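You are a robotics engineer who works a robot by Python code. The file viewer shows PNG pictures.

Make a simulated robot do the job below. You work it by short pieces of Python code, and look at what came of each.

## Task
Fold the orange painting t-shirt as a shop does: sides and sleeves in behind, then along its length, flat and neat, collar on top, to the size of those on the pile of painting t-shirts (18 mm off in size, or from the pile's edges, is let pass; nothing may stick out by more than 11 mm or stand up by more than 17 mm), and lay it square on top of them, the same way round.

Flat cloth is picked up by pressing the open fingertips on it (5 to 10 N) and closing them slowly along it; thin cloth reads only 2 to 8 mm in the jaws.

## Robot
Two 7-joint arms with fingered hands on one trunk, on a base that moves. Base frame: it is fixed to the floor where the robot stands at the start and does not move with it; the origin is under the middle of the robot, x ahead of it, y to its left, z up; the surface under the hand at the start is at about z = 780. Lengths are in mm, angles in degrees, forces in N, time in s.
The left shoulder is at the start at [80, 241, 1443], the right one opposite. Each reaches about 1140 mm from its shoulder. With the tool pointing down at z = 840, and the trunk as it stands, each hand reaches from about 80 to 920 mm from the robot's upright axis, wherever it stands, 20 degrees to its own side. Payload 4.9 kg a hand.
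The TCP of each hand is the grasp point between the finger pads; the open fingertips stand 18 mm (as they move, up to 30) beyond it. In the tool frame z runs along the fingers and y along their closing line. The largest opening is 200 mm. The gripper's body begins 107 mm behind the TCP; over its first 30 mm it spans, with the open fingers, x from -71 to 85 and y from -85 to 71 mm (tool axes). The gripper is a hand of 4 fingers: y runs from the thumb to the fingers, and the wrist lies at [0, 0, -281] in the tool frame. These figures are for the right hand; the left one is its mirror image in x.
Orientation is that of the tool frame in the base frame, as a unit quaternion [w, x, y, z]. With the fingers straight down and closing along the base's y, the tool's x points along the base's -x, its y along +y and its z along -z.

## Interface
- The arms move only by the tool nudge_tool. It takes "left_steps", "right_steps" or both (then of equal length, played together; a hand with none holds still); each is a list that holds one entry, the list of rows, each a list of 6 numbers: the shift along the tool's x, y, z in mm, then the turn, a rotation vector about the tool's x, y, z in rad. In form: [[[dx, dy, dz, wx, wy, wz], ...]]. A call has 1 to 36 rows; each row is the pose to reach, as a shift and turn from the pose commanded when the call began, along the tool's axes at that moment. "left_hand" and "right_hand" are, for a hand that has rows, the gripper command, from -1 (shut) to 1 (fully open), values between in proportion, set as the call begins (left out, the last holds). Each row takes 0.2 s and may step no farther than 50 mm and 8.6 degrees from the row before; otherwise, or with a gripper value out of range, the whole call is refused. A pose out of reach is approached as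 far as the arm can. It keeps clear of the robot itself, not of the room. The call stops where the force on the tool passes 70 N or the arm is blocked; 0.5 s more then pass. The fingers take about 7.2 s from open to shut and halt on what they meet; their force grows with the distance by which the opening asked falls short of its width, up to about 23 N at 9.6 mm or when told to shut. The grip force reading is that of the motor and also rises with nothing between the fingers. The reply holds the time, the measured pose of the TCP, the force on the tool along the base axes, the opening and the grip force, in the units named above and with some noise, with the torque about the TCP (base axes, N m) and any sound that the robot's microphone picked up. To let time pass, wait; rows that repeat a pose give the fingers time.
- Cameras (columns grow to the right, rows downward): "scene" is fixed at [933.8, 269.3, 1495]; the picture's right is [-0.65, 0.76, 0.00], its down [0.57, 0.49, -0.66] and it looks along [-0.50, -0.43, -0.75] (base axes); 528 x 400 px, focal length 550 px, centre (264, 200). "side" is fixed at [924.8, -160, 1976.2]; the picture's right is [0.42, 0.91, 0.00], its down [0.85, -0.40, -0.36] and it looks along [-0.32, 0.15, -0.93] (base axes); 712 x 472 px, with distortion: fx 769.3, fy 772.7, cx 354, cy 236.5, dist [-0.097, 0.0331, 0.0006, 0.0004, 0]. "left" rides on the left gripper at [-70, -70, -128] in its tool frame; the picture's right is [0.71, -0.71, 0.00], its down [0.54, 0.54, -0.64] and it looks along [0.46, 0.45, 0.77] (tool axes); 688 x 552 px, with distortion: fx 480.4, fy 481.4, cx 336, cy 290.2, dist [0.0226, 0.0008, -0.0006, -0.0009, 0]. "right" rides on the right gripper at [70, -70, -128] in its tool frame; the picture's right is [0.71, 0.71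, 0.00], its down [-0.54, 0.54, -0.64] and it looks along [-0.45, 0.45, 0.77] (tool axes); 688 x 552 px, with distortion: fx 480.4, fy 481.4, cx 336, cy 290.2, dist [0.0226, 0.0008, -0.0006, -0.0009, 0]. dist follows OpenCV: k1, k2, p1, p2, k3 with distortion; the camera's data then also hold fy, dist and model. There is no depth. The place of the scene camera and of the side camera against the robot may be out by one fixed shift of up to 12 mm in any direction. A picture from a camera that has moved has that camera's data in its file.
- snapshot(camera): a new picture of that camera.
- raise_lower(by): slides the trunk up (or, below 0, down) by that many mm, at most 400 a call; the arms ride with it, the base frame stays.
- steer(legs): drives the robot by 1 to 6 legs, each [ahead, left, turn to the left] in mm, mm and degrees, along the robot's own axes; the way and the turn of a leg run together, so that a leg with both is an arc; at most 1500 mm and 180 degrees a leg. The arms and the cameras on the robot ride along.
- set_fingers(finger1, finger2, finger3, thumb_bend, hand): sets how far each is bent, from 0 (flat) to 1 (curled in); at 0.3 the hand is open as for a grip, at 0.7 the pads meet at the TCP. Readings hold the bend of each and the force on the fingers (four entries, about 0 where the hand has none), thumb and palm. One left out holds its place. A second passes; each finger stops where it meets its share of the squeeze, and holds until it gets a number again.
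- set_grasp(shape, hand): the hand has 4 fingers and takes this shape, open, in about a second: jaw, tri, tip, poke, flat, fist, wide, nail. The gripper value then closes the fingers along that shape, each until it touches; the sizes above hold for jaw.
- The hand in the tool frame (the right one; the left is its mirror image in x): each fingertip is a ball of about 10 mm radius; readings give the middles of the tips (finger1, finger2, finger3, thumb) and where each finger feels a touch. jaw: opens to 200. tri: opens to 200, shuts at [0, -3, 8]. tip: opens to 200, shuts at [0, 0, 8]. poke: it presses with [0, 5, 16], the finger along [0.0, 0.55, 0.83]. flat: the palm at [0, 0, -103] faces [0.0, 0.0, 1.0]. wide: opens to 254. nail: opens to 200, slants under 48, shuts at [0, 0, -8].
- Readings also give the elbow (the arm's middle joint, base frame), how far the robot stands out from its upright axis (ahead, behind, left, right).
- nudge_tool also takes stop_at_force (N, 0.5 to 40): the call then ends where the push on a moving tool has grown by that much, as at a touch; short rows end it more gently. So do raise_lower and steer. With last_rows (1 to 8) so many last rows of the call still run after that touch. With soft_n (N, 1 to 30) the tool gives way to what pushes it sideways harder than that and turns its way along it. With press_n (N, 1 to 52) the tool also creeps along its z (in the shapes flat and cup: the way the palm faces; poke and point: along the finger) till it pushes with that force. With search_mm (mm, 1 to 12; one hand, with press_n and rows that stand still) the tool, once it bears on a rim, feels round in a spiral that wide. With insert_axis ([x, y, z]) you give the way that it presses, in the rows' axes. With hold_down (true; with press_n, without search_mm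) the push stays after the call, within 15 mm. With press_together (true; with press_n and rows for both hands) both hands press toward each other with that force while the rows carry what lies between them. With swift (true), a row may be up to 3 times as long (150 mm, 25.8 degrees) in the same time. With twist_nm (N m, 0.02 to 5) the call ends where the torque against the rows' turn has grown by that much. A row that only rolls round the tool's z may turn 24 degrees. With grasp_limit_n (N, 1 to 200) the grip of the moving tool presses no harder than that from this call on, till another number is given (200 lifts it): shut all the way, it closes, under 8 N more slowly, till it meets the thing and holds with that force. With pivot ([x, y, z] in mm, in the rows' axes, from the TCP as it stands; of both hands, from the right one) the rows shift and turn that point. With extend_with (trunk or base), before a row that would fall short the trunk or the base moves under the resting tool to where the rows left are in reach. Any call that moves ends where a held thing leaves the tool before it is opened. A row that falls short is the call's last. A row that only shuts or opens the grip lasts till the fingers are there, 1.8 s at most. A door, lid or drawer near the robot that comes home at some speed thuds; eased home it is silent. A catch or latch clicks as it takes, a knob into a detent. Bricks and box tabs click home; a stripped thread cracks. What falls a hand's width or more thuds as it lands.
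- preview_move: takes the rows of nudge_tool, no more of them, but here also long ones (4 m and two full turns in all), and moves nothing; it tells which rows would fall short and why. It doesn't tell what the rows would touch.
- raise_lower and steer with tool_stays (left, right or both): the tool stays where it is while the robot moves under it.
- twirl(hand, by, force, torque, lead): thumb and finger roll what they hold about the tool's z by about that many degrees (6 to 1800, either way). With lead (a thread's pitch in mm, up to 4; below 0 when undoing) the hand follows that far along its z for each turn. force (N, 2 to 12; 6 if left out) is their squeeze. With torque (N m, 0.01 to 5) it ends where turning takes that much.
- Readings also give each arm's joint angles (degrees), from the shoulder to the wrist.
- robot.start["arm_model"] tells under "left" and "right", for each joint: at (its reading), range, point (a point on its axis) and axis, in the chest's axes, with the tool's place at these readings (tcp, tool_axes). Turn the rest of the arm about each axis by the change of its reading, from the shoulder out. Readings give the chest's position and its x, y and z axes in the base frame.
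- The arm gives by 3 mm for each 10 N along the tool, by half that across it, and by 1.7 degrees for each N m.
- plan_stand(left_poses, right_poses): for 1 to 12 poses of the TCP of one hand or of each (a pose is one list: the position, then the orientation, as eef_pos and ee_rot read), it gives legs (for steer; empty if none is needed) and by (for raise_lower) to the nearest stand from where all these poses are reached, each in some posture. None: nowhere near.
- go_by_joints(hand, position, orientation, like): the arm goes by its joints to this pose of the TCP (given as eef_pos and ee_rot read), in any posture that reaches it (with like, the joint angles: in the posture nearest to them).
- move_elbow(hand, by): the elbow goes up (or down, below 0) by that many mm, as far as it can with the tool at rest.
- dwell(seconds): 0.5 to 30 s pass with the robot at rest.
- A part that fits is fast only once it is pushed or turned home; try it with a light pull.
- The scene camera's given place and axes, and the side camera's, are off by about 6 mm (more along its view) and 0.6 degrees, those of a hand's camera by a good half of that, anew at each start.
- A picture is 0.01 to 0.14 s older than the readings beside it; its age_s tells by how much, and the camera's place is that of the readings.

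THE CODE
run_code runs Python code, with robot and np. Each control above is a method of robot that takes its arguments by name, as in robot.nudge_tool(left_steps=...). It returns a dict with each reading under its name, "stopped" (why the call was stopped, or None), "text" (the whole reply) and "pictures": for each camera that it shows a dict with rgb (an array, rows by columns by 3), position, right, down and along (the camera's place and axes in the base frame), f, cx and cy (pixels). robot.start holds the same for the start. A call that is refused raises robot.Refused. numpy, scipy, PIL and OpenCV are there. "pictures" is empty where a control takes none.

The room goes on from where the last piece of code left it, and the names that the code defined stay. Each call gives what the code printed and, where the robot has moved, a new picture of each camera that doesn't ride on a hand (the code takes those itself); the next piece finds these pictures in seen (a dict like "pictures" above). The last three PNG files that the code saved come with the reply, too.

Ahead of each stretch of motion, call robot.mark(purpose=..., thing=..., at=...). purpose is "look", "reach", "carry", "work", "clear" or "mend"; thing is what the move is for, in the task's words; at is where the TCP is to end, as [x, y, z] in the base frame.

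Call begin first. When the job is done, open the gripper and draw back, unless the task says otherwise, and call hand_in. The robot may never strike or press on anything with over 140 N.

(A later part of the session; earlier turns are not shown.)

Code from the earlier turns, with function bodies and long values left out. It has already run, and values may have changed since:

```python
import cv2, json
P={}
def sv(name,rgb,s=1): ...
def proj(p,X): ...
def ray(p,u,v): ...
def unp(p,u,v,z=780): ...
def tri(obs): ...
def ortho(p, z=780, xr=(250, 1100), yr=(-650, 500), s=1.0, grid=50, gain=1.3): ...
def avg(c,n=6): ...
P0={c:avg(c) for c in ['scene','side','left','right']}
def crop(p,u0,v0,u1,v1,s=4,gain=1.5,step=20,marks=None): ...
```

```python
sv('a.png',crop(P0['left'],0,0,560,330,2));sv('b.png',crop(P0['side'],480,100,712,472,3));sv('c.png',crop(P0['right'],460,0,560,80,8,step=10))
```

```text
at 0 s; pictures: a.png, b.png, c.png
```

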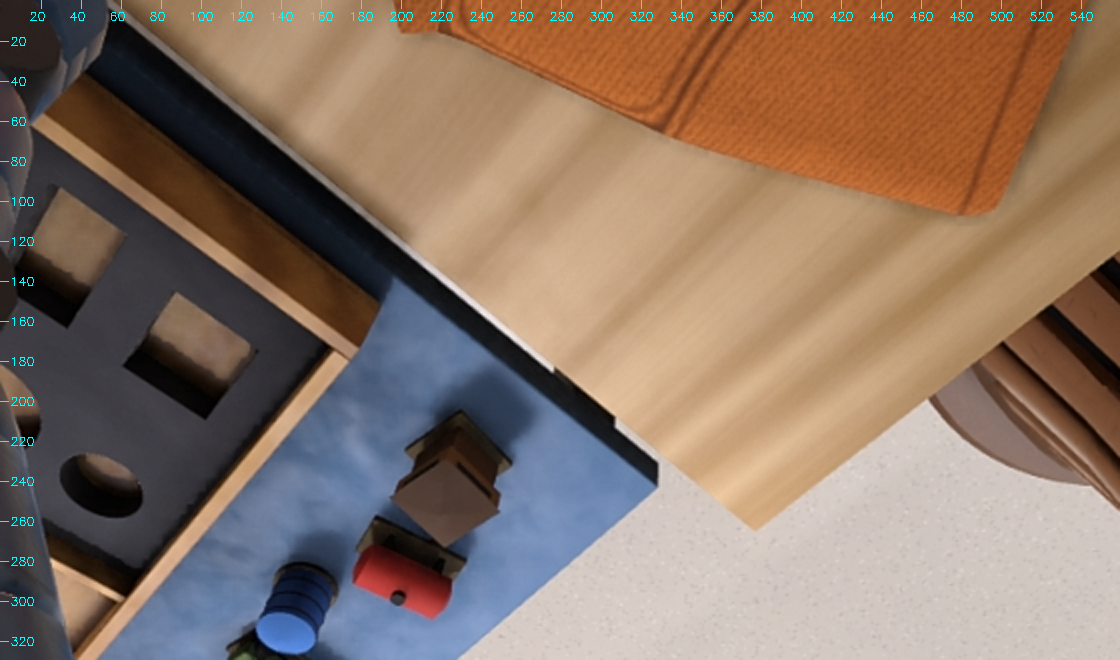

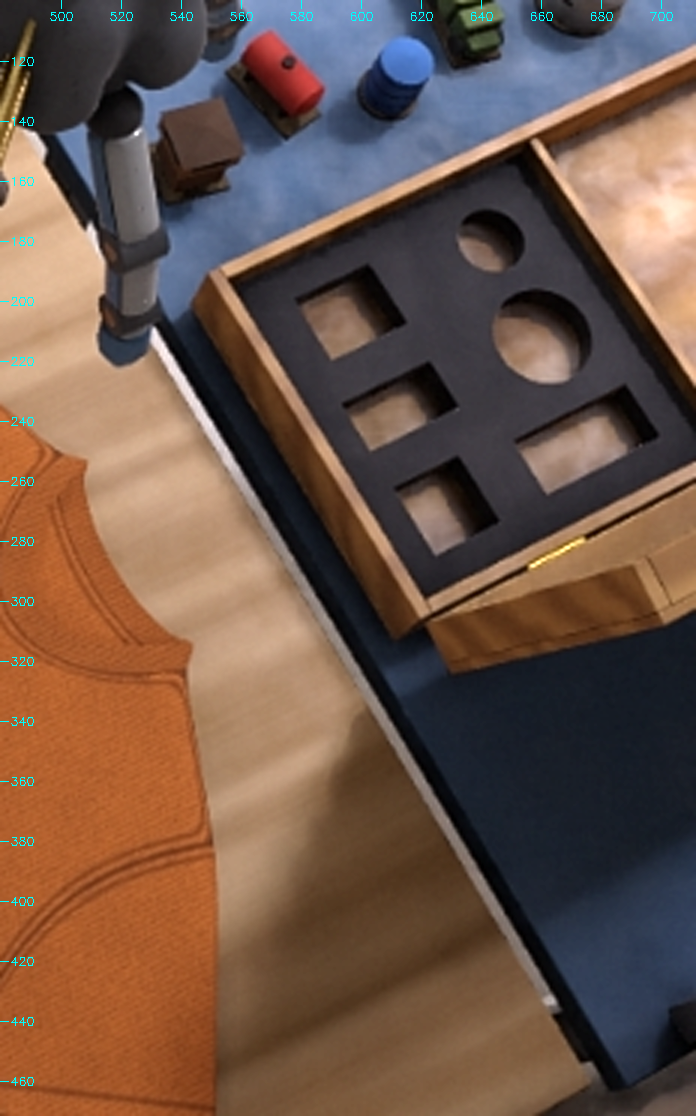

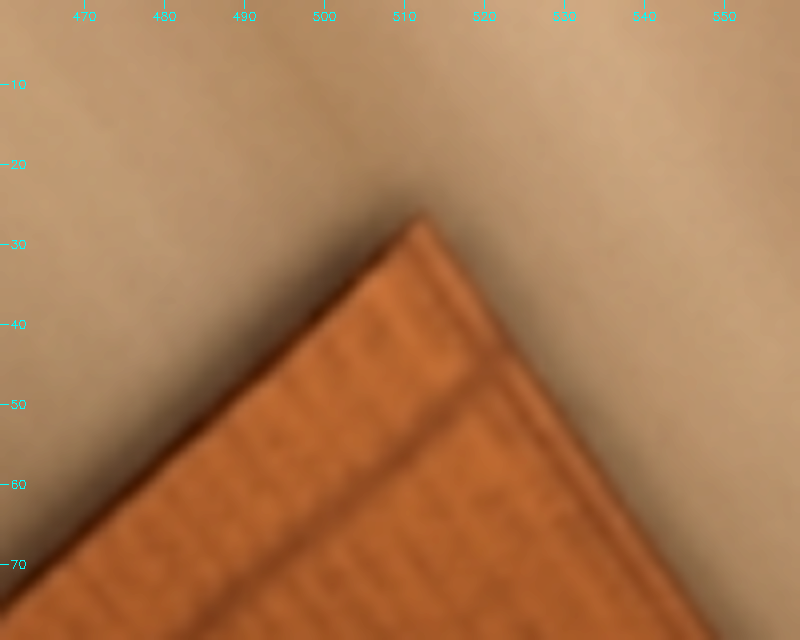

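```python
from scipy.spatial.transform import Rotation as Rot
from scipy.optimize import least_squares
def Rq(q): return Rot.from_quat([q[1],q[2],q[3],q[0]]).as_matrix()
obs={
'p_apex':dict(scene=(41.1,189.5),right=(190.5,106.2),side=(155.5,460.1)),
'p_brown':dict(scene=(55.7,195.7),right=(231.8,129.8),side=(172.7,445.7)),
'p_blue':dict(scene=(47.1,191.3),right=(208.8,114.8)),
'p_grey':dict(scene=(32.5,180.7),right=(159.5,75.5),side=(137.9,465.9)),
'p_green':dict(scene=(39.3,161.3),side=(112.3,452.7)),
'p_sgreen':dict(scene=(42.9,145.7),side=(91.1,443.9)),
'p_barR':dict(scene=(104.7,173.9),right=(332.8,79.8),side=(169.3,389.5)),
'p_barL':dict(scene=(50.9,142.7),side=(91.5,434.1)),
'o_hemN':dict(scene=(188.7,185.3),right=(512.25,25.75)),
'o_hemF':dict(scene=(6.3,330.3),right=(220.2,293.5)),
'o_red':dict(scene=(235.5,346.75),right=(506.5,327.75),side=(395.25,339.75)),
'o_brown':dict(scene=(303,380.5),right=(567.75,359.75),side=(444.5,300.75)),
'o_blue':dict(scene=(294.75,391.25),right=(554.25,367),side=(450.25,310.5)),
'o_barN':dict(scene=(274.5,327.25),right=(563.25,311.75),side=(391.5,301.75)),
'o_barF':dict(right=(462.25,368.25),side=(430.75,377.75)),
'o_dapex':dict(scene=(268.25,383),right=(530,359.5),side=(435.75,327.25)),
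'o_apex':dict(right=(546,373.75),side=(456.25,317.5)),
'o_sgreen':dict(right=(463.75,375.5),side=(439.5,377.75)),
'o_armF':dict(right=(395,408.5),side=(469,444.5)),
'o_colF':dict(right=(556.5,432.75),side=(543.75,314)),
'o_colN':dict(left=(200,16),side=(508.5,252.75)),
'o_armN':dict(scene=(325.5,276.5),side=(363,240.5)),
'o_slvN':dict(scene=(331.5,255.25),side=(346,225)),
'o_shN':dict(scene=(409.5,355.25),side=(457,215.5),left=(332,66.5)),
'b_top':dict(left=(178,178),side=(551.8,188.8)),
'b_bot':dict(left=(190,151),side=(543.5,202.2)),
'b_knob':dict(left=(198.5,298),side=(575.5,120.2)),
}
S=robot.start
def tipw(r,h,i): return np.array(r[h+'_eef_pos'])+Rq(r[h+'_ee_rot'])@np.array(r[h+'_fingertips'][i])
known=[('side',tipw(S,'left',0),(520.75,213.25)),('side',tipw(S,'left',3),(405,175.75)),('scene',tipw(S,'left',3),(390.5,302)),('side',tipw(S,'right',2),(157.5,444.5)),('scene',tipw(S,'right',1),(123.5,100))]
cams=['scene','side','left','right']
def corr(p,c):
    # c: shift (cam axes), rotvec (cam axes)
    q=dict(p); A=np.stack([p['right'],p['down'],p['along']],1)
    q['position']=p['position']+A@c[:3]; B=A@Rot.from_rotvec(c[3:]).as_matrix()
    q['right'],q['down'],q['along']=B[:,0],B[:,1],B[:,2]; return q
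names=list(obs)
X0=np.array([tri([(P0[c],*uv) for c,uv in obs[n].items()])[0] for n in names])
def res(v):
    C={c:corr(P0[c],v[6*i:6*i+6]) for i,c in enumerate(cams)}; X=v[25:].reshape(-1,3); zt=v[24]; r=[]
    for n,x in zip(names,X):
        for c,uv in obs[n].items(): r+=list((proj(C[c],x)-uv)/0.5)
        if n.startswith('o_'): r.append((x[2]-zt)/0.7)
    for c,x,uv in known: r+=list((proj(C[c],x)-uv)/2.0)
    for i,c in enumerate(cams):
        sp,sr=(8,0.5) if i<2 else (2.2,0.25)
        r+=list(v[6*i:6*i+3]/sp)+list(np.degrees(v[6*i+3:6*i+6])/sr)
    r.append((zt-783)/4)
    return np.array(r)
s=least_squares(res,np.r_[np.zeros(24),783,X0.ravel()],loss='soft_l1')
CC={c:s.x[6*i:6*i+6] for i,c in enumerate(cams)}
for c in cams: print(c,np.round(CC[c][:3],1),np.round(np.degrees(CC[c][3:]),2))
print(s.x[24],np.sqrt(np.mean(s.fun**2)))
C0={c:corr(P0[c],CC[c]) for c in cams}
for n,x in zip(names,s.x[25:].reshape(-1,3)): print(n,np.round(x,1),[np.round(proj(C0[c],x)-uv,1).tolist() for c,uv in obs[n].items()])
for c,x,uv in known: print(c,proj(C0[c],x)-uv)
```

```text
scene [ 1.1 -5.7  4.3] [-0.28  0.05 -0.2 ]
side [-1.5 -6.4 -6.8] [-0.03 -0.23  0.4 ]
left [ 2.1 -1.2 -0.7] [ 0.07  0.3  -0.07]
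right [3.9 0.1 1.2] [-0.52 -0.11 -0.15]
786.3472200438398 4.966614829103546
p_apex [ 710.4 -388.6  837.9] [[-0.5, 0.2], [0.1, -0.0], [-0.1, -0.2]]
p_brown [ 702.8 -358.1  839.4] [[0.1, -0.1], [0.1, 0.0], [-0.1, 0.3]]
p_blue [ 705.9 -376.3  839.1] [[0.3, 0.0], [-0.1, 0.0]]
p_grey [ 707.8 -414.8  838.5] [[-0.0, -0.0], [-0.0, -0.0], [0.1, -0.0]]
p_green [ 674.7 -442.8  839.8] [[0.1, -0.1], [0.0, 0.1]]
p_sgreen [ 650.2 -466.5  843.1] [[-0.0, 0.0], [-0.0, -0.0]]
p_barR [ 625.1 -331.9  845.2] [[-0.3, 0.0], [0.1, -0.0], [0.0, 0.0]]
p_barL [ 637.4 -461.   844.5] [[0.0, -0.0], [0.0, 0.0]]
o_hemN [ 519.1 -252.9  786.3] [[0.1, -0.1], [-0.0, 0.0]]
o_hemF [ 882.  -250.1  786. ] [[-0.1, -0.2], [0.1, 0.2]]
o_red [690.1  13.8 786.5] [[0.0, 0.1], [0.0, -0.1], [-0.0, 0.1]]
o_brown [667.3 114.3 786.4] [[-0.0, 0.0], [0.1, -0.1], [0.1, 0.2]]
o_blue [685.7 115.  786.4] [[0.1, -0.0], [0.1, -0.1], [0.0, 0.2]]
o_barN [631.9  36.1 786.7] [[0.3, 0.0], [-0.1, -0.2], [0.0, 0.2]]
o_barF [768.1  37.  786.3] [[0.0, 0.0], [-0.0, 0.0]]
o_dapex [699.8  81.4 786.4] [[0.1, -0.0], [-0.1, -0.1], [0.1, -0.0]]
o_apex [699.6 118.9 786.6] [[-0.2, -0.2], [0.2, -0.3]]
o_sgreen [774.5  49.4 786.6] [[0.1, -0.2], [0.1, 0.2]]
o_armF [883.6  43.  785.7] [[-0.2, 0.7], [-0.2, -0.3]]
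o_colF [755.8 248.8 786. ] [[-0.1, 0.3], [-0.2, -0.1]]
o_colN [640.3 249.5 786.4] [[0.2, -0.1], [0.6, -0.1]]
o_armN [516.3  40.2 786.4] [[-0.1, 0.1], [-0.1, -0.2]]
o_slvN [479.   25.1 786.6] [[0.2, 0.7], [-0.8, 0.0]]
o_shN [543.7 203.1 786.1] [[-0.1, -0.3], [-0.0, -0.5], [-0.2, -0.1]]
b_top [580.1 360.1 815.6] [[-0.0, 0.1], [-0.1, 0.3]]
b_bot [583.2 352.9 775.1] [[0.0, -0.1], [0.1, -0.2]]
b_knob [485.1 466.5 813.8] [[0.1, 0.2], [0.1, 0.3]]
side [-0.68701841 -0.84128294]
side [ 0.32878279 -0.74766958]
scene [ -31.46682174 -128.50912369]
side [ 1.28177772 -1.95840981]
scene [0.26894359 2.83727291]
at 0 s; pictures: none, as the robot has not moved
```

```python
known[2]=('scene',tipw(S,'left',0),(390.5,302))
s=least_squares(res,np.r_[np.zeros(24),783,X0.ravel()],loss='soft_l1')
CC={c:s.x[6*i:6*i+6] for i,c in enumerate(cams)}
for c in cams: print(c,np.round(CC[c][:3],1),np.round(np.degrees(CC[c][3:]),2))
print(s.x[24],np.sqrt(np.mean(s.fun**2)))
C0={c:corr(P0[c],CC[c]) for c in cams}
XX=dict(zip(names,s.x[25:].reshape(-1,3)))
for n,x in XX.items(): print(n,np.round(x,1))
for c,x,uv in known: print(c,proj(C0[c],x)-uv)
sv('a.png',np.hstack([ortho(C0[c],838,(550,880),(-540,-260),1.8,20) for c in ['right','scene','side']]))
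sv('b.png',ortho(C0['side'],785,(350,1050),(-300,400),1.5,50))
sv('c.png',ortho(C0['right'],785,(450,1050),(-300,400),1.5,50))
```

```text
scene [ 3.5 -4.4  3.8] [-0.26 -0.05 -0.15]
side [-2.5 -6.7 -7.6] [-0.03 -0.15  0.39]
left [ 1.6 -0.8 -0.3] [ 0.04  0.26 -0.08]
right [ 4.3 -0.   1.6] [-0.49 -0.11 -0.15]
785.0996307963676 0.456881076289863
p_apex [ 710.3 -388.3  837. ]
p_brown [ 702.7 -357.8  838.4]
p_blue [ 705.8 -375.9  838.2]
p_grey [ 707.6 -414.6  837.6]
p_green [ 674.6 -442.4  839.2]
p_sgreen [ 650.1 -466.2  842.6]
p_barR [ 624.9 -331.5  844.2]
p_barL [ 637.3 -460.6  843.9]
o_hemN [ 518.7 -252.3  785. ]
o_hemF [ 882.2 -249.6  784.8]
o_red [690.   14.8 785.3]
o_brown [667.2 115.5 785.2]
o_blue [685.6 116.3 785.2]
o_barN [631.7  37.2 785.4]
o_barF [768.2  38.1 785.1]
o_dapex [699.7  82.6 785.2]
o_apex [699.5 120.1 785.3]
o_sgreen [774.5  50.4 785.3]
o_armF [883.8  44.  784.5]
o_colF [755.8 250.3 784.7]
o_colN [640.3 251.  785.1]
o_armN [516.   41.4 785.1]
o_slvN [478.6  26.2 785.4]
o_shN [543.4 204.5 784.9]
b_top [580.  361.6 815. ]
b_bot [583.2 354.4 774.4]
b_knob [484.8 468.1 813.4]
side [-1.17378826 -0.55338475]
side [-0.03679723 -0.44749626]
scene [-0.0372284  -1.22486445]
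side [ 1.11386694 -1.82222124]
scene [-0.66211447  2.23322411]
at 0 s; pictures: a.png, b.png, c.png
```

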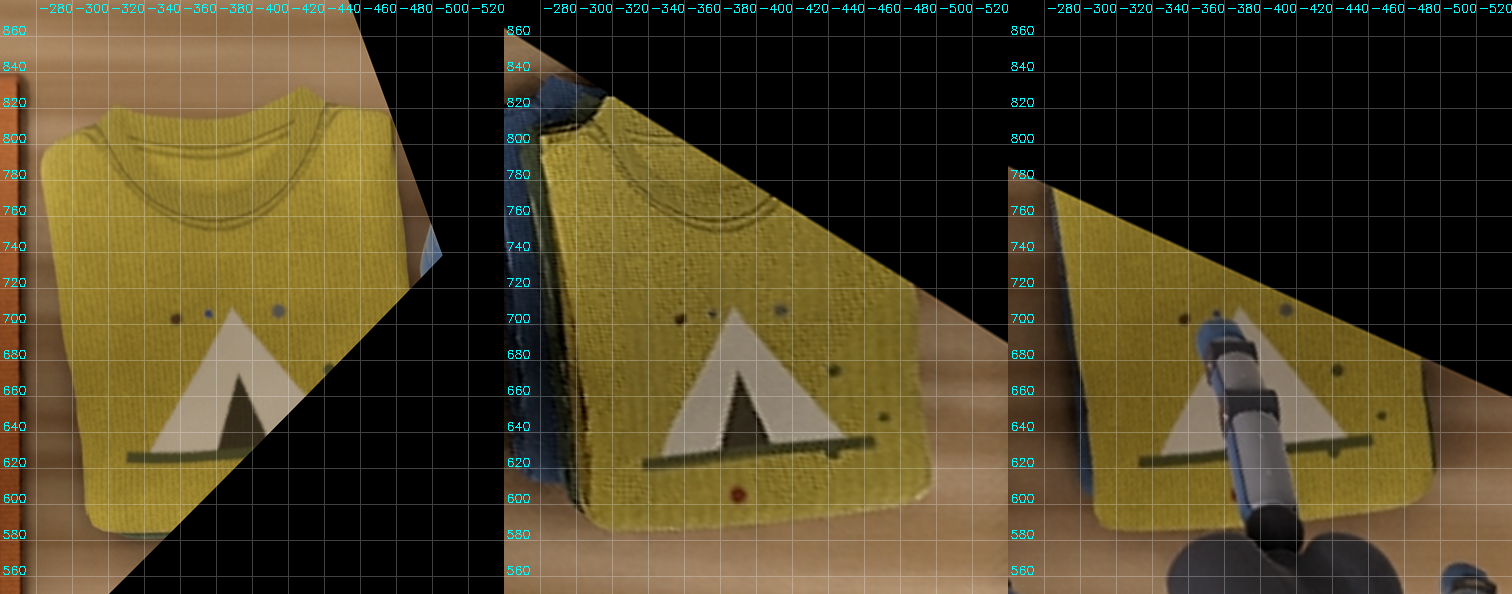

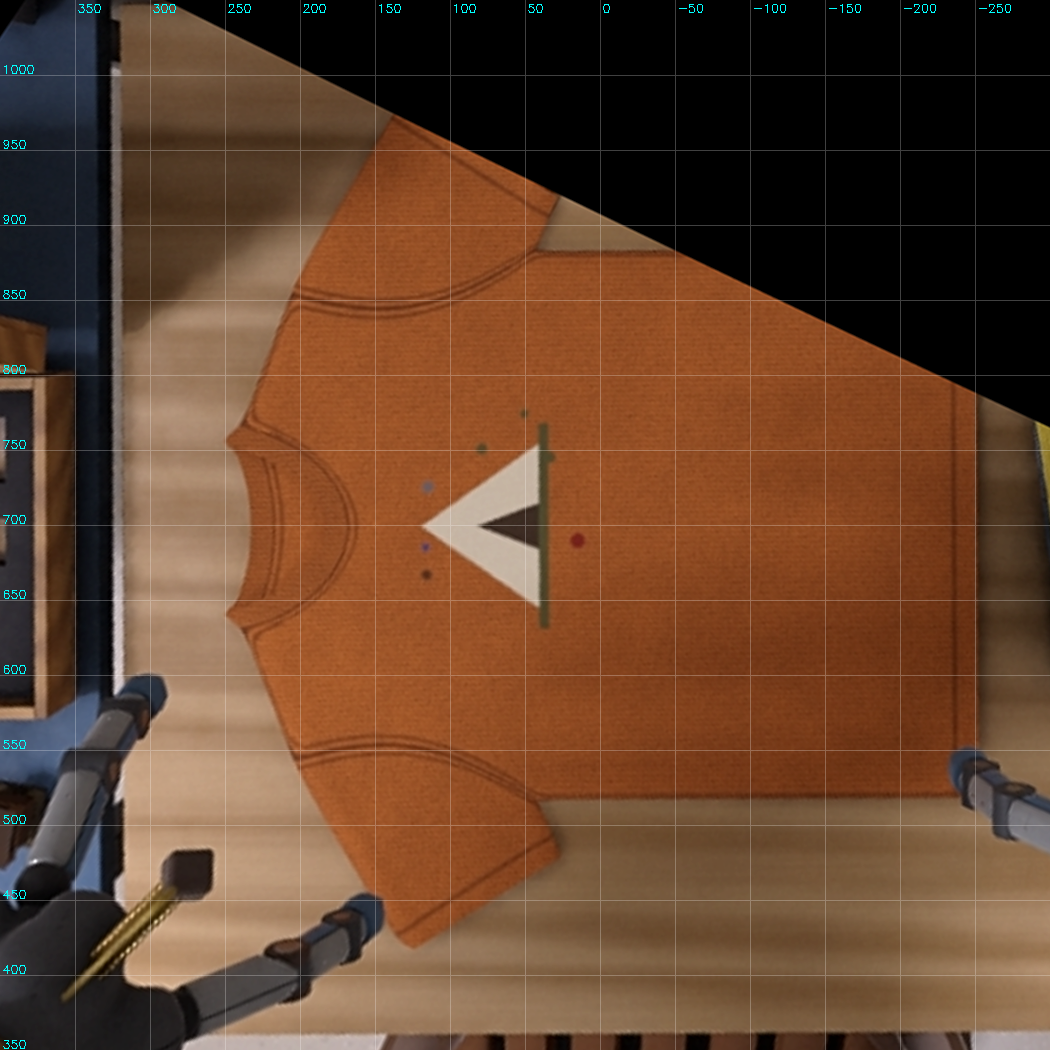

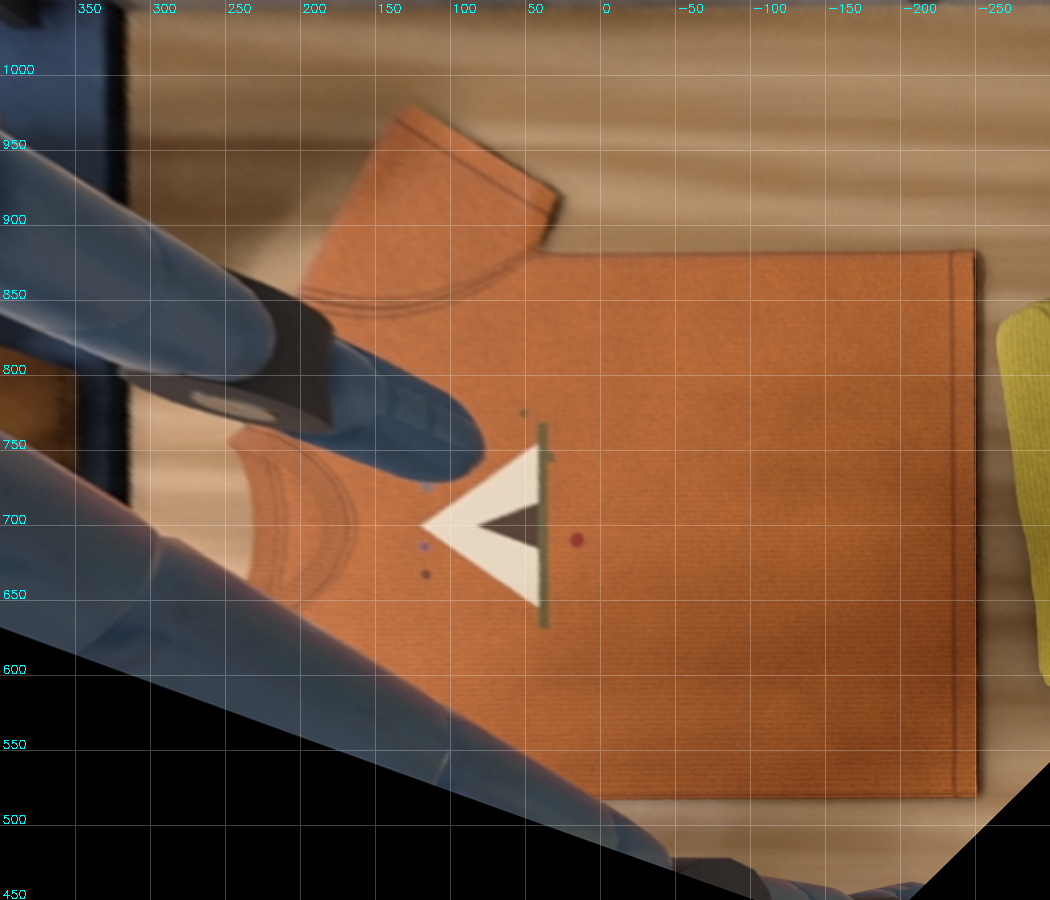

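```python
robot.mark(purpose='reach',thing='orange painting t-shirt',at=[799,-228,795])
r=robot.set_grasp(shape='tip',hand='right')
robot.mark(purpose='reach',thing='orange painting t-shirt',at=[799,200,795])
r=robot.set_grasp(shape='tip',hand='left')
print(r['text'])
LAST=r
```

```text
t: 1.8
left_eef_pos: [554.9, 191.9, 1081.0]
left_ee_rot: [-0.001, 0.001, 1.0, 0.0]
left_wrist_force: [0.0, -0.1, -0.4]
left_moment: [-0.02, -0.03, 0.05]
left_grip_width: 199.8
left_finger_force: 0.0
left_shape: tip
left_bend: [0.0, 0.3, 0.0, 0.3]
left_finger forces: [0.1, 0.0, 0.1, 0.0, 0.0, 0.1]
left_fingertips: [[-143.4, -0.5, -10.3], [-0.3, 109.5, 8.2], [143.0, 0.1, -10.9], [0.0, -110.2, 7.6]]
left_joint angles: [53.2, 81.6, -96.0, 123.9, -100.5, 89.7, -18.8]
left_elbow: [378.0, 570.0, 1373.0]
right_eef_pos: [622.6, -336.3, 1054.8]
right_ee_rot: [-0.002, 0.0, 1.0, 0.0]
right_wrist_force: [0.0, 0.2, 0.0]
right_moment: [-0.07, 0.0, 0.03]
right_grip_width: 199.5
right_finger_force: 0.1
right_shape: tip
right_bend: [0.0, 0.3, 0.0, 0.3]
right_finger forces: [0.0, 0.0, 0.0, 0.0, 0.1, 0.1]
right_fingertips: [[144.2, -0.1, -10.4], [-0.3, 108.8, 8.3], [-143.7, 0.4, -11.4], [0.3, -109.4, 8.1]]
right_joint angles: [60.8, 52.6, -73.3, 111.0, 57.4, -115.5, -53.0]
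right_elbow: [291.0, -538.0, 1181.0]
trunk travel left (down, up): [-461.0, 379.0]
robot x, y, heading: [-3.6, -1.5, -0.1]
stands out: [780.0, 300.0, 640.0, 630.0]
chest position: [6.2, -0.3, 1442.9]
chest axes: [[1.0, 0.0, -0.0043], [0.0, 1.0, 0.0002], [0.0043, -0.0002, 1.0]]
at 2 s; pictures: scene, side
```

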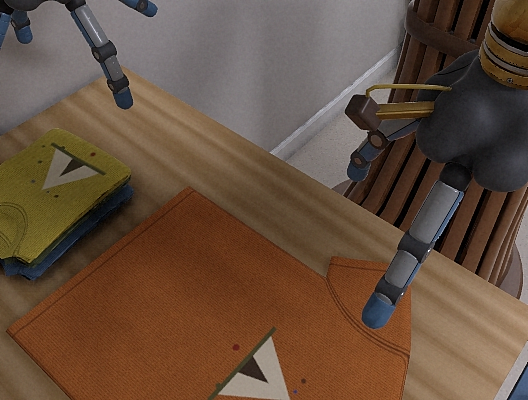

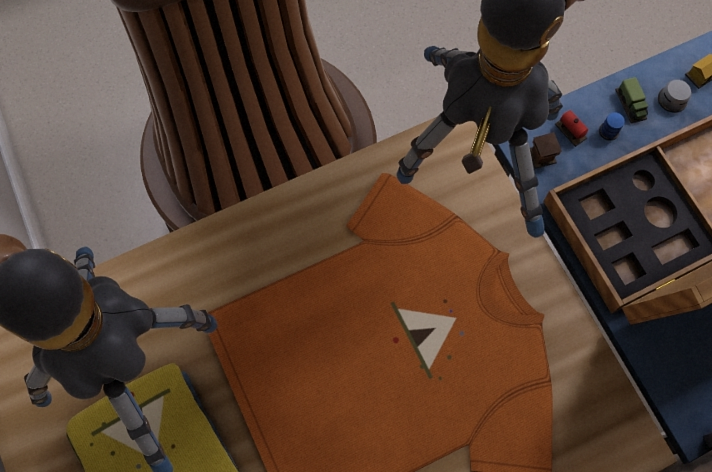

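```python
from scipy.spatial.transform import Slerp
from scipy.interpolate import PchipInterpolator
for n,uv,z in [('bluecol',(5.5,275),797),('bluesh',(33,279.5),788),('bluenear',(133,193),790),('greensh',(33,266),815),('yel',(29.5,262),826)]: print(n,np.round(unp(C0['scene'],*uv,z)))
print('lid',tri([(C0['side'],629.5,323.5),(C0['right'],618,505)])[0])
def ori(ay,tilt=0,tiltdir=None):
    # tool y at heading ay (deg); fingers lean toward heading tiltdir by tilt
    a=np.radians(ay); y=np.array([np.cos(a),np.sin(a),0]); z=np.array([0,0,-1.]); R=np.stack([np.cross(y,z),y,z],1)
    if tilt:
        t=np.radians(tiltdir); d=np.array([np.cos(t),np.sin(t),0]); ax=np.cross(z,d)
        R=Rot.from_rotvec(ax*np.radians(tilt)).as_matrix()@R
    return R
CMD={}
def sync(r,hands=('left','right')):
    for h in hands: CMD[h]=(np.array(r[h+'_eef_pos'],float),Rq(r[h+'_ee_rot']))
sync(robot.start)
def rel(h,poses):
    p0,R0=CMD[h]
    return [[list(map(float,np.r_[R0.T@(np.asarray(p,float)-p0),Rot.from_matrix(R0.T@R).as_rotvec()])) for p,R in poses]]
def ease(n,a=0.2):
    t=np.linspace(0,1,400); v=np.clip(np.minimum(t,1-t)/max(a,1e-6),0,1); v=np.sin(v*np.pi/2)+0.05; s=np.cumsum(v); s=(s-s[0])/(s[-1]-s[0])
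    return np.interp(np.arange(1,n+1)/n,t,s)
def path(h,wps,n,a=0.2,start=None):
    # wps: [(s,pos,R)], s rising to 1
    st=start or CMD[h]
    ss=[0]+[w[0] for w in wps]; ps=[st[0]]+[np.asarray(w[1],float) for w in wps]; Rs=[st[1]]+[w[2] for w in wps]
    f=PchipInterpolator(ss,np.array(ps)); sl=Slerp(ss,Rot.from_matrix(np.array(Rs)))
    return [(f(s),sl(min(s,1)).as_matrix()) for s in ease(n,a)]
def steps(h,poses):
    q=[CMD[h]]+list(poses)
    return round(max(np.linalg.norm(a[0]-b[0]) for a,b in zip(q,q[1:])),1),round(max(np.degrees(Rot.from_matrix(a[1].T@b[1]).magnitude()) for a,b in zip(q,q[1:])),1)
def show(r):
    print('t',r['t'],'stopped',r['stopped'],'chest',r.get('chest position'))
    for h in ('left','right'):
        R=Rq(r[h+'_ee_rot'])
        print(h,r[h+'_eef_pos'],'z',np.round(R[:,2],2),'ay',round(np.degrees(np.arctan2(R[1,1],R[0,1])),1),'F',r[h+'_wrist_force'],'w',r[h+'_grip_width'],'gf',r[h+'_finger_force'],'ff',r[h+'_finger forces'],'tips',r[h+'_fingertips'][1],r[h+'_fingertips'][3],'q',r[h+'_joint angles'],'el',r[h+'_elbow'])
def go(L=None,Rr=None,lw=None,rw=None,**kw):
    global LAST
    a={}
    if L is not None: a['left_steps']=rel('left',L)
    if Rr is not None: a['right_steps']=rel('right',Rr)
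    if lw is not None: a['left_hand']=lw/100-1
    if rw is not None: a['right_hand']=rw/100-1
    r=robot.nudge_tool(**a,**kw); LAST=r
    for h,p in (('left',L),('right',Rr)):
        if p is not None:
            CMD[h]=(np.asarray(p[-1][0],float),p[-1][1])
            if r['stopped'] or 'press_n' in kw or np.linalg.norm(CMD[h][0]-r[h+'_eef_pos'])>6: CMD[h]=(np.array(r[h+'_eef_pos'],float),CMD[h][1] if not r['stopped'] else Rq(r[h+'_ee_rot']))
    show(r); return r
def prev(L=None,Rr=None):
    a={}
    if L is not None: a['left_steps']=rel('left',L); print('L',steps('left',L))
    if Rr is not None: a['right_steps']=rel('right',Rr); print('R',steps('right',Rr))
    print(robot.preview_move(**a)['text'])
def cam(c,n=3): return corr(avg(c,n),CC[c])
RL=ori(165); RR=ori(19)
L=path('left',[(0.7,[785,200,905],RL),(1,[799,201,822],RL)],26)
Rr=path('right',[(0.7,[792,-232,915],RR),(1,[799,-227,822],RR)],26)
prev(L,Rr)
# the rest of the turn-over, for reach only
L2=[([799,201,805],RL),([835,203,1195],ori(180,25,0)),([640,203,990],ori(180,30,0)),([450,203,805],ori(180,35,0))]
R2=[([799,-227,805],RR),([835,-229,1195],ori(0,25,0)),([640,-229,990],ori(0,30,0)),([450,-229,805],ori(0,35,0))]
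prev(L2,R2)
```

```text
bluecol [ 833. -322.  797.]
bluesh [ 809. -291.  788.]
bluenear [ 597. -308.  790.]
greensh [ 800. -289.  815.]
yel [ 801. -290.  826.]
lid [793.41783439 365.49747354 835.29607029]
L (np.float64(23.1), np.float64(4.8))
R (np.float64(19.3), np.float64(4.5))
every row is in reach
left fingertips at the last pose, as now bent (base frame): [[835.0, 340.0, 834.0], [692.0, 230.0, 815.0], [761.0, 63.0, 834.0], [904.0, 173.0, 815.0]]
right fingertips at the last pose, as now bent (base frame): [[751.0, -91.0, 834.0], [901.0, -192.0, 815.0], [845.0, -363.0, 834.0], [694.0, -263.0, 815.0]]
Traceback (most recent call last):
  File "code9", line 63, in <module>
    prev(L2,R2)
    ~~~~^^^^^^^
  File "code9", line 52, in prev
    if L is not None: a['left_steps']=rel('left',L); print('L',steps('left',L))
                                                               ~~~~~^^^^^^^^^^
  File "code9", line 31, in steps
    return round(max(np.linalg.norm(a[0]-b[0]) for a,b in zip(q,q[1:])),1),round(max(np.degrees(Rot.from_matrix(a[1].T@b[1]).magnitude()) for a,b in zip(q,q[1:])),1)
                 ~~~^^^^^^^^^^^^^^^^^^^^^^^^^^^^^^^^^^^^^^^^^^^^^^^^^^^
  File "code9", line 31, in <genexpr>
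    return round(max(np.linalg.norm(a[0]-b[0]) for a,b in zip(q,q[1:])),1),round(max(np.degrees(Rot.from_matrix(a[1].T@b[1]).magnitude()) for a,b in zip(q,q[1:])),1)
                                    ~~~~^~~~~
TypeError: unsupported operand type(s) for -: 'list' and 'list'
at 2 s; pictures: scene, side
```

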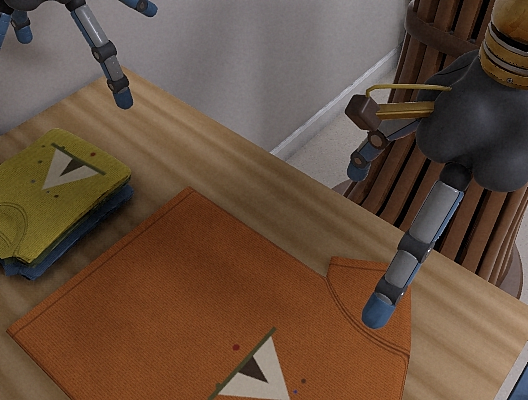

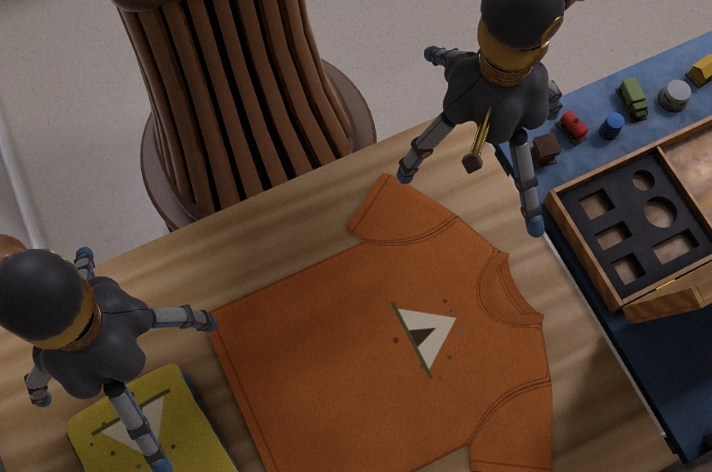

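```python
def steps(h,poses):
    q=[CMD[h]]+list(poses)
    return round(float(max(np.linalg.norm(np.array(a[0])-np.array(b[0])) for a,b in zip(q,q[1:]))),1),round(float(max(np.degrees(Rot.from_matrix(a[1].T@b[1]).magnitude()) for a,b in zip(q,q[1:]))),1)
prev(L2,R2)
```

```text
L (391.7, 75.1)
R (391.7, 71.0)
left hand would fall short: row 4 (row 4: joint 5 at its end (1 is at the shoulder); short by 140.0 mm and 3.0 degrees; another posture of the arm reaches the last pose; with extend_with the robot looks for a place from which the rows are in reach)
right hand would fall short: row 4 (row 4: joint 3 at its end (1 is at the shoulder); short by 10.0 mm and 0.0 degrees; another posture of the arm reaches the last pose; with extend_with the robot looks for a place from which the rows are in reach)
left fingertips at the last pose, as now bent (base frame): [[443.0, 346.0, 815.0], [364.0, 203.0, 736.0], [443.0, 60.0, 815.0], [544.0, 203.0, 862.0]]
right fingertips at the last pose, as now bent (base frame): [[443.0, -85.0, 815.0], [543.0, -229.0, 862.0], [443.0, -373.0, 815.0], [364.0, -229.0, 736.0]]
at 2 s; pictures: scene, side
```

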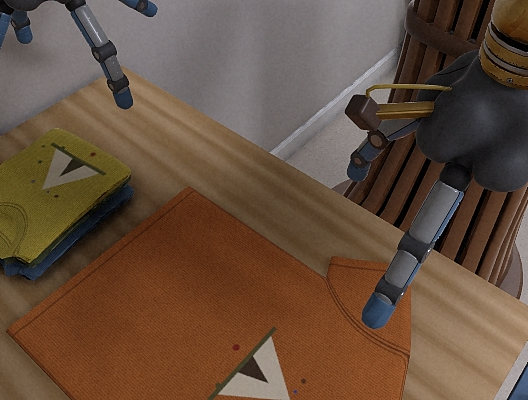

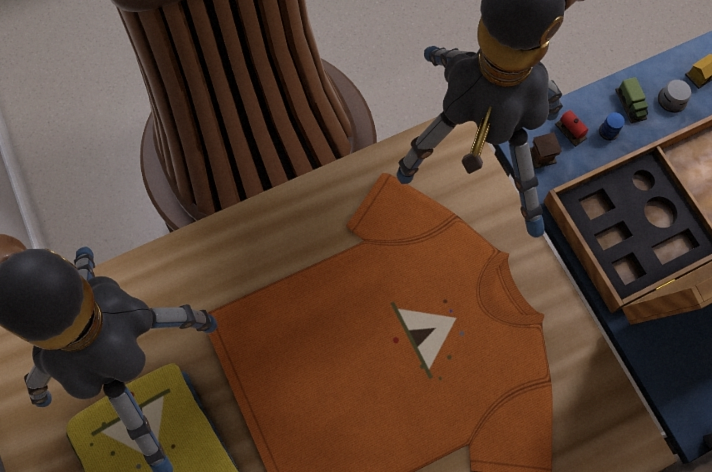

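```python
def pv(L=None,Rr=None):
    a={}
    if L is not None: a['left_steps']=rel('left',L)
    if Rr is not None: a['right_steps']=rel('right',Rr)
    t=robot.preview_move(**a)['text']
    return ' | '.join(x[:150] for x in t.split('\n') if 'fingertips' not in x)
for xe in (450,480,510):
  for tl in (0,15,25,35):
    L2=[([799,201,805],RL),([xe+385,215,1195],ori(180,20,0)),([xe+190,215,990],ori(180,tl,0)),([xe,215,805],ori(180,tl,0))]
    R2=[([799,-227,805],RR),([xe+385,-217,1195],ori(0,20,0)),([xe+190,-217,990],ori(0,tl,0)),([xe,-217,805],ori(0,tl,0))]
    print(xe,tl,pv(L2,R2))
```

```text
450 0 every row is in reach
450 15 every row is in reach
450 25 left hand would fall short: row 4 (row 4: joint 5 at its end (1 is at the shoulder); short by 50.0 mm and 0.0 degrees; another posture of the arm reac
450 35 left hand would fall short: row 4 (row 4: joint 5 at its end (1 is at the shoulder); short by 176.0 mm and 0.0 degrees; another posture of the arm rea | right hand would fall short: row 4 (row 4: joint 3 at its end (1 is at the shoulder); short by 10.0 mm and 0.0 degrees; another posture of the arm rea
480 0 every row is in reach
480 15 every row is in reach
480 25 left hand would fall short: row 4 (row 4: joint 5 at its end (1 is at the shoulder); short by 27.0 mm and 0.0 degrees; another posture of the arm reac
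480 35 left hand would fall short: row 4 (row 4: joint 5 at its end (1 is at the shoulder); short by 155.0 mm and 0.0 degrees; another posture of the arm rea
510 0 every row is in reach
510 15 every row is in reach
510 25 every row is in reach
510 35 left hand would fall short: row 4 (row 4: joint 5 at its end (1 is at the shoulder); short by 133.0 mm and 0.0 degrees; another posture of the arm rea
at 2 s; pictures: scene, side
```

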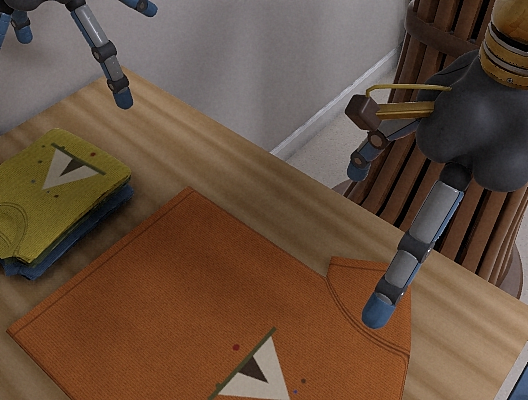

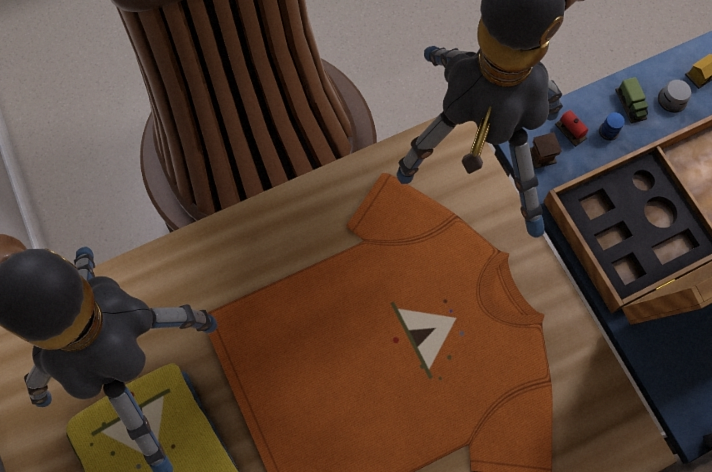

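```python
robot.mark(purpose='reach',thing='orange painting t-shirt (far fold line, shoulder and hem)',at=[799,-227,798])
r=go(L,Rr,lw=54,rw=54)
A={c:cam(c) for c in ['left','right']}
sv('l.png',A['left']['rgb'],1.3);sv('r.png',A['right']['rgb'],1.3)
```

```text
t 8.1 stopped None chest [8.3, 0.0, 1442.6]
left [798.7, 201.5, 822.5] z [-0. -0. -1.] ay 165.0 F [-0.4, -2.2, -1.8] w 53.9 gf 0.1 ff [0.0, 0.0, 0.0, 0.0, 0.0, 0.1] tips [-0.5, 37.2, 8.9] [-0.1, -37.7, 7.7] q [28.4, 63.7, -94.7, 59.3, -111.1, 73.0, 20.1] el [451.0, 395.0, 1242.0]
right [798.6, -227.3, 822.8] z [ 0.  0. -1.] ay 19.3 F [0.8, -0.8, 0.9] w 52.8 gf 0.1 ff [0.0, 0.0, 0.0, 0.1, 0.1, 0.0] tips [0.7, 36.1, 8.0] [-0.4, -37.2, 7.4] q [30.0, 53.9, -76.4, 59.9, 52.3, -82.1, 8.8] el [418.0, -390.0, 1187.0]
at 8 s; pictures: scene, side, l.png, r.png
```

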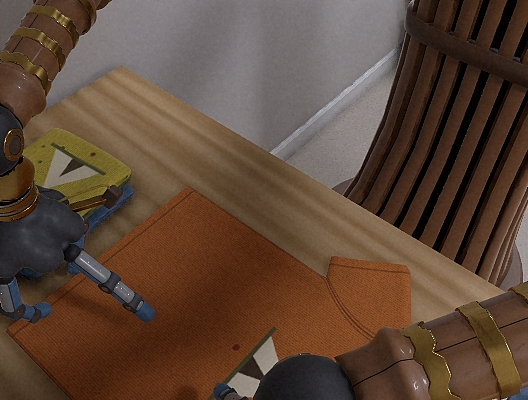

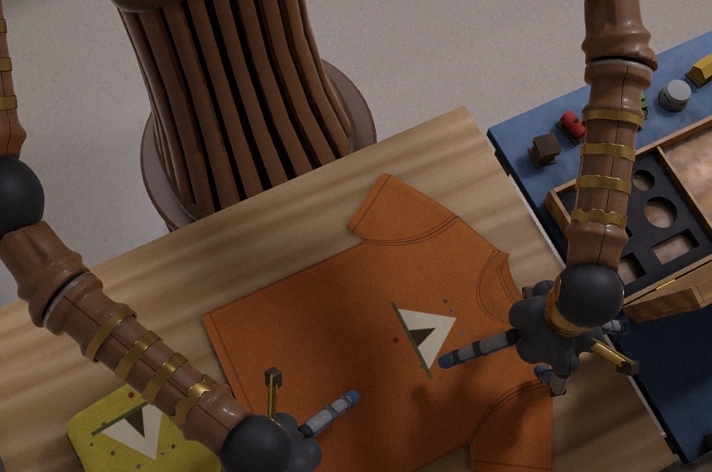

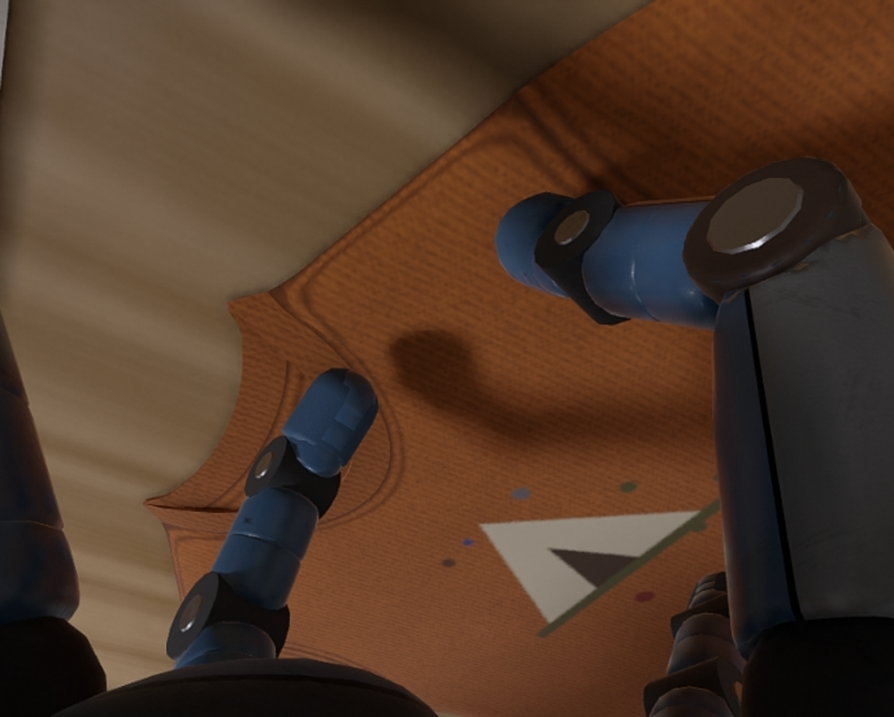

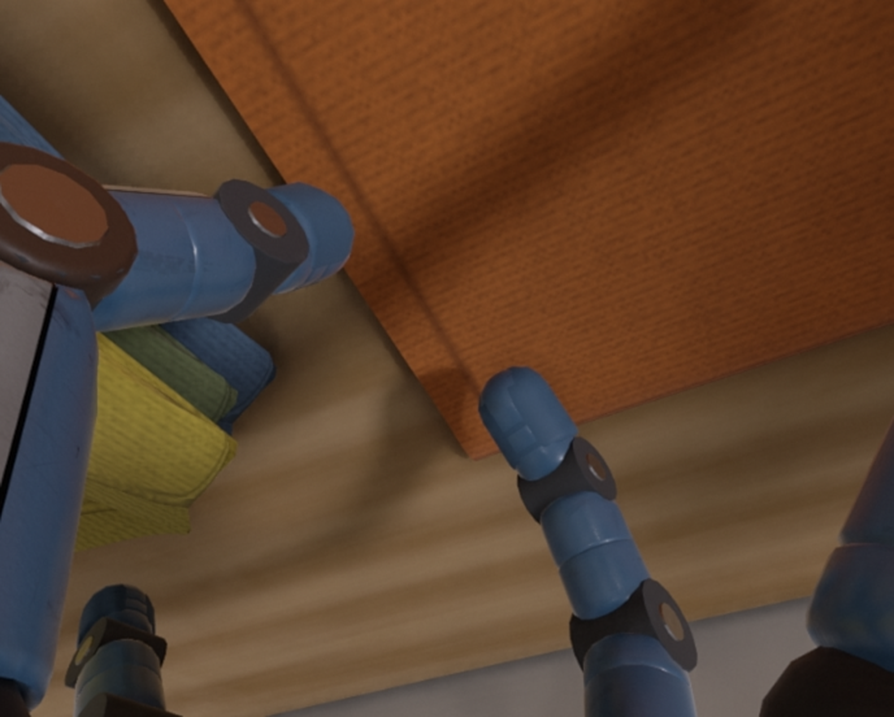

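```python
L=[(np.array([799,201,z]),RL) for z in (815,809,806,806,806,806,806,806)]
Rr=[(np.array([799,-227,z]),RR) for z in (815,809,806,806,806,806,806,806)]
r=go(L[:3],Rr[:3])
r=go([CMD['left']]*6,[CMD['right']]*6,press_n=7)
print(r['text'][-600:])
```

```text
t 9.2 stopped None chest [8.3, 0.1, 1442.6]
left [798.1, 201.6, 806.7] z [-0. -0. -1.] ay 165.0 F [-0.4, -2.5, -0.7] w 53.9 gf 0.1 ff [0.1, 0.0, 0.0, 0.0, 0.0, 0.0] tips [-0.5, 37.2, 8.9] [-0.1, -37.7, 7.7] q [27.6, 62.8, -94.9, 57.1, -111.2, 71.6, 19.1] el [450.0, 388.0, 1235.0]
right [798.7, -227.0, 807.4] z [ 0.   -0.01 -1.  ] ay 19.1 F [1.4, -1.2, 2.6] w 52.8 gf 0.1 ff [0.1, 0.1, 1.5, 0.0, 0.0, 0.0] tips [0.7, 36.1, 8.0] [-0.4, -37.2, 7.4] q [28.8, 53.4, -76.3, 57.5, 51.8, -80.7, 8.2] el [419.0, -382.0, 1184.0]
t 10.5 stopped None chest [7.0, 0.1, 1442.7]
left [798.6, 201.7, 800.3] z [-0. -0. -1.] ay 165.0 F [-0.2, -2.5, 7.2] w 55.3 gf 0.1 ff [0.0, 0.0, 0.0, 0.0, 0.1, 0.0] tips [-0.5, 37.2, 8.9] [0.5, -36.1, 7.8] q [26.9, 62.4, -94.8, 55.6, -111.1, 70.9, 18.5] el [451.0, 383.0, 1232.0]
right [798.5, -227.1, 804.1] z [ 0.   -0.01 -1.  ] ay 19.2 F [1.5, -0.2, 5.7] w 52.8 gf 0.1 ff [0.1, 0.0, 3.3, 0.0, 0.0, 0.1] tips [0.7, 36.1, 8.0] [-0.4, -37.2, 7.4] q [28.4, 53.3, -76.4, 56.9, 51.3, -80.3, 8.3] el [420.0, -379.0, 1183.0]
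ngertips: [[145.9, 0.3, -13.3], [0.7, 36.1, 8.0], [-147.8, 0.3, -15.2], [-0.4, -37.2, 7.4]]
right_touch: [-, -, [-127.1, -7.2, -28.9], -]
right_joint angles: [28.4, 53.3, -76.4, 56.9, 51.3, -80.3, 8.3]
right_elbow: [420.0, -379.0, 1183.0]
left joints allow a turn about the tool's z of: [190.0, -160.0]
right joints allow a turn about the tool's z of: [180.0, -180.0]
trunk travel left (down, up): [-461.0, 379.0]
robot x, y, heading: [-3.6, -1.5, -0.1]
stands out: [910.0, 300.0, 460.0, 470.0]
chest position: [7.0, 0.1, 1442.7]
chest axes: [[1.0, 0.0, -0.0048], [0.0, 1.0, 0.0], [0.0048, 0.0, 1.0]]
at 11 s; pictures: scene, side
```

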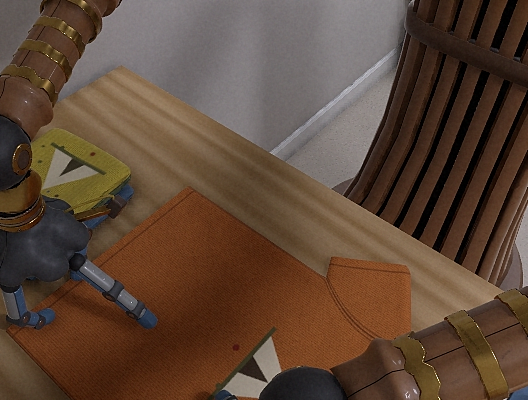

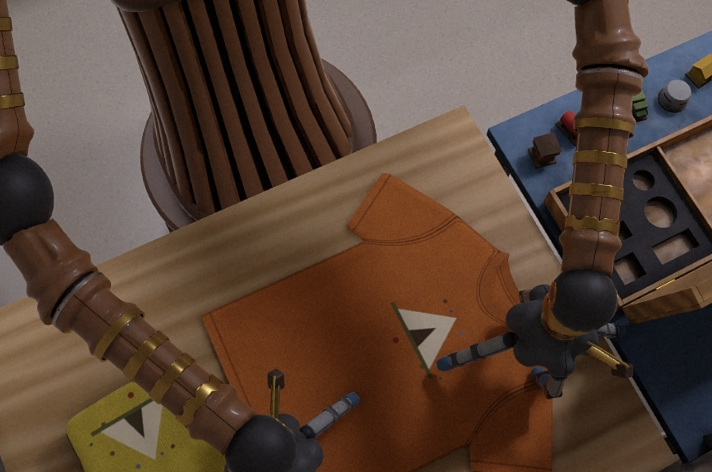

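```python
print(r['text'])
A={c:cam(c) for c in ['left','right','scene']}
sv('l.png',A['left']['rgb'],1.3);sv('r.png',crop(A['right'],0,100,500,552,2));sv('s.png',np.hstack([crop(A['scene'],0,100,200,360,3),crop(C0['scene'],0,100,200,360,3)]))
```

```text
t: 10.5
left_eef_pos: [798.6, 201.7, 800.3]
left_ee_rot: [-0.002, -0.609, 0.793, 0.0]
left_wrist_force: [-0.2, -2.5, 7.2]
left_mean force: [-0.21, -2.46, 3.2]
left_moment: [0.71, -0.13, 0.06]
left_grip_width: 55.3
left_finger_force: 0.1
left_shape: tip
left_bend: [0.0, 0.59, 0.0, 0.59]
left_finger forces: [0.0, 0.0, 0.0, 0.0, 0.1, 0.0]
left_fingertips: [[-140.0, 0.1, -8.0], [-0.5, 37.2, 8.9], [143.7, -0.3, -12.2], [0.5, -36.1, 7.8]]
left_joint angles: [26.9, 62.4, -94.8, 55.6, -111.1, 70.9, 18.5]
left_elbow: [451.0, 383.0, 1232.0]
right_eef_pos: [798.5, -227.1, 804.1]
right_ee_rot: [0.005, 0.579, 0.815, -0.005]
right_wrist_force: [1.5, -0.2, 5.7]
right_mean force: [1.91, -0.12, 3.96]
right_moment: [-0.58, -0.12, 0.29]
right_grip_width: 52.8
right_finger_force: 0.1
right_shape: tip
right_bend: [0.0, 0.59, 0.0, 0.59]
right_finger forces: [0.1, 0.0, 3.3, 0.0, 0.0, 0.1]
right_fingertips: [[145.9, 0.3, -13.3], [0.7, 36.1, 8.0], [-147.8, 0.3, -15.2], [-0.4, -37.2, 7.4]]
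right_touch: [-, -, [-127.1, -7.2, -28.9], -]
right_joint angles: [28.4, 53.3, -76.4, 56.9, 51.3, -80.3, 8.3]
right_elbow: [420.0, -379.0, 1183.0]
left joints allow a turn about the tool's z of: [190.0, -160.0]
right joints allow a turn about the tool's z of: [180.0, -180.0]
trunk travel left (down, up): [-461.0, 379.0]
robot x, y, heading: [-3.6, -1.5, -0.1]
stands out: [910.0, 300.0, 460.0, 470.0]
chest position: [7.0, 0.1, 1442.7]
chest axes: [[1.0, 0.0, -0.0048], [0.0, 1.0, 0.0], [0.0048, 0.0, 1.0]]
at 11 s; pictures: l.png, r.png, s.png
```

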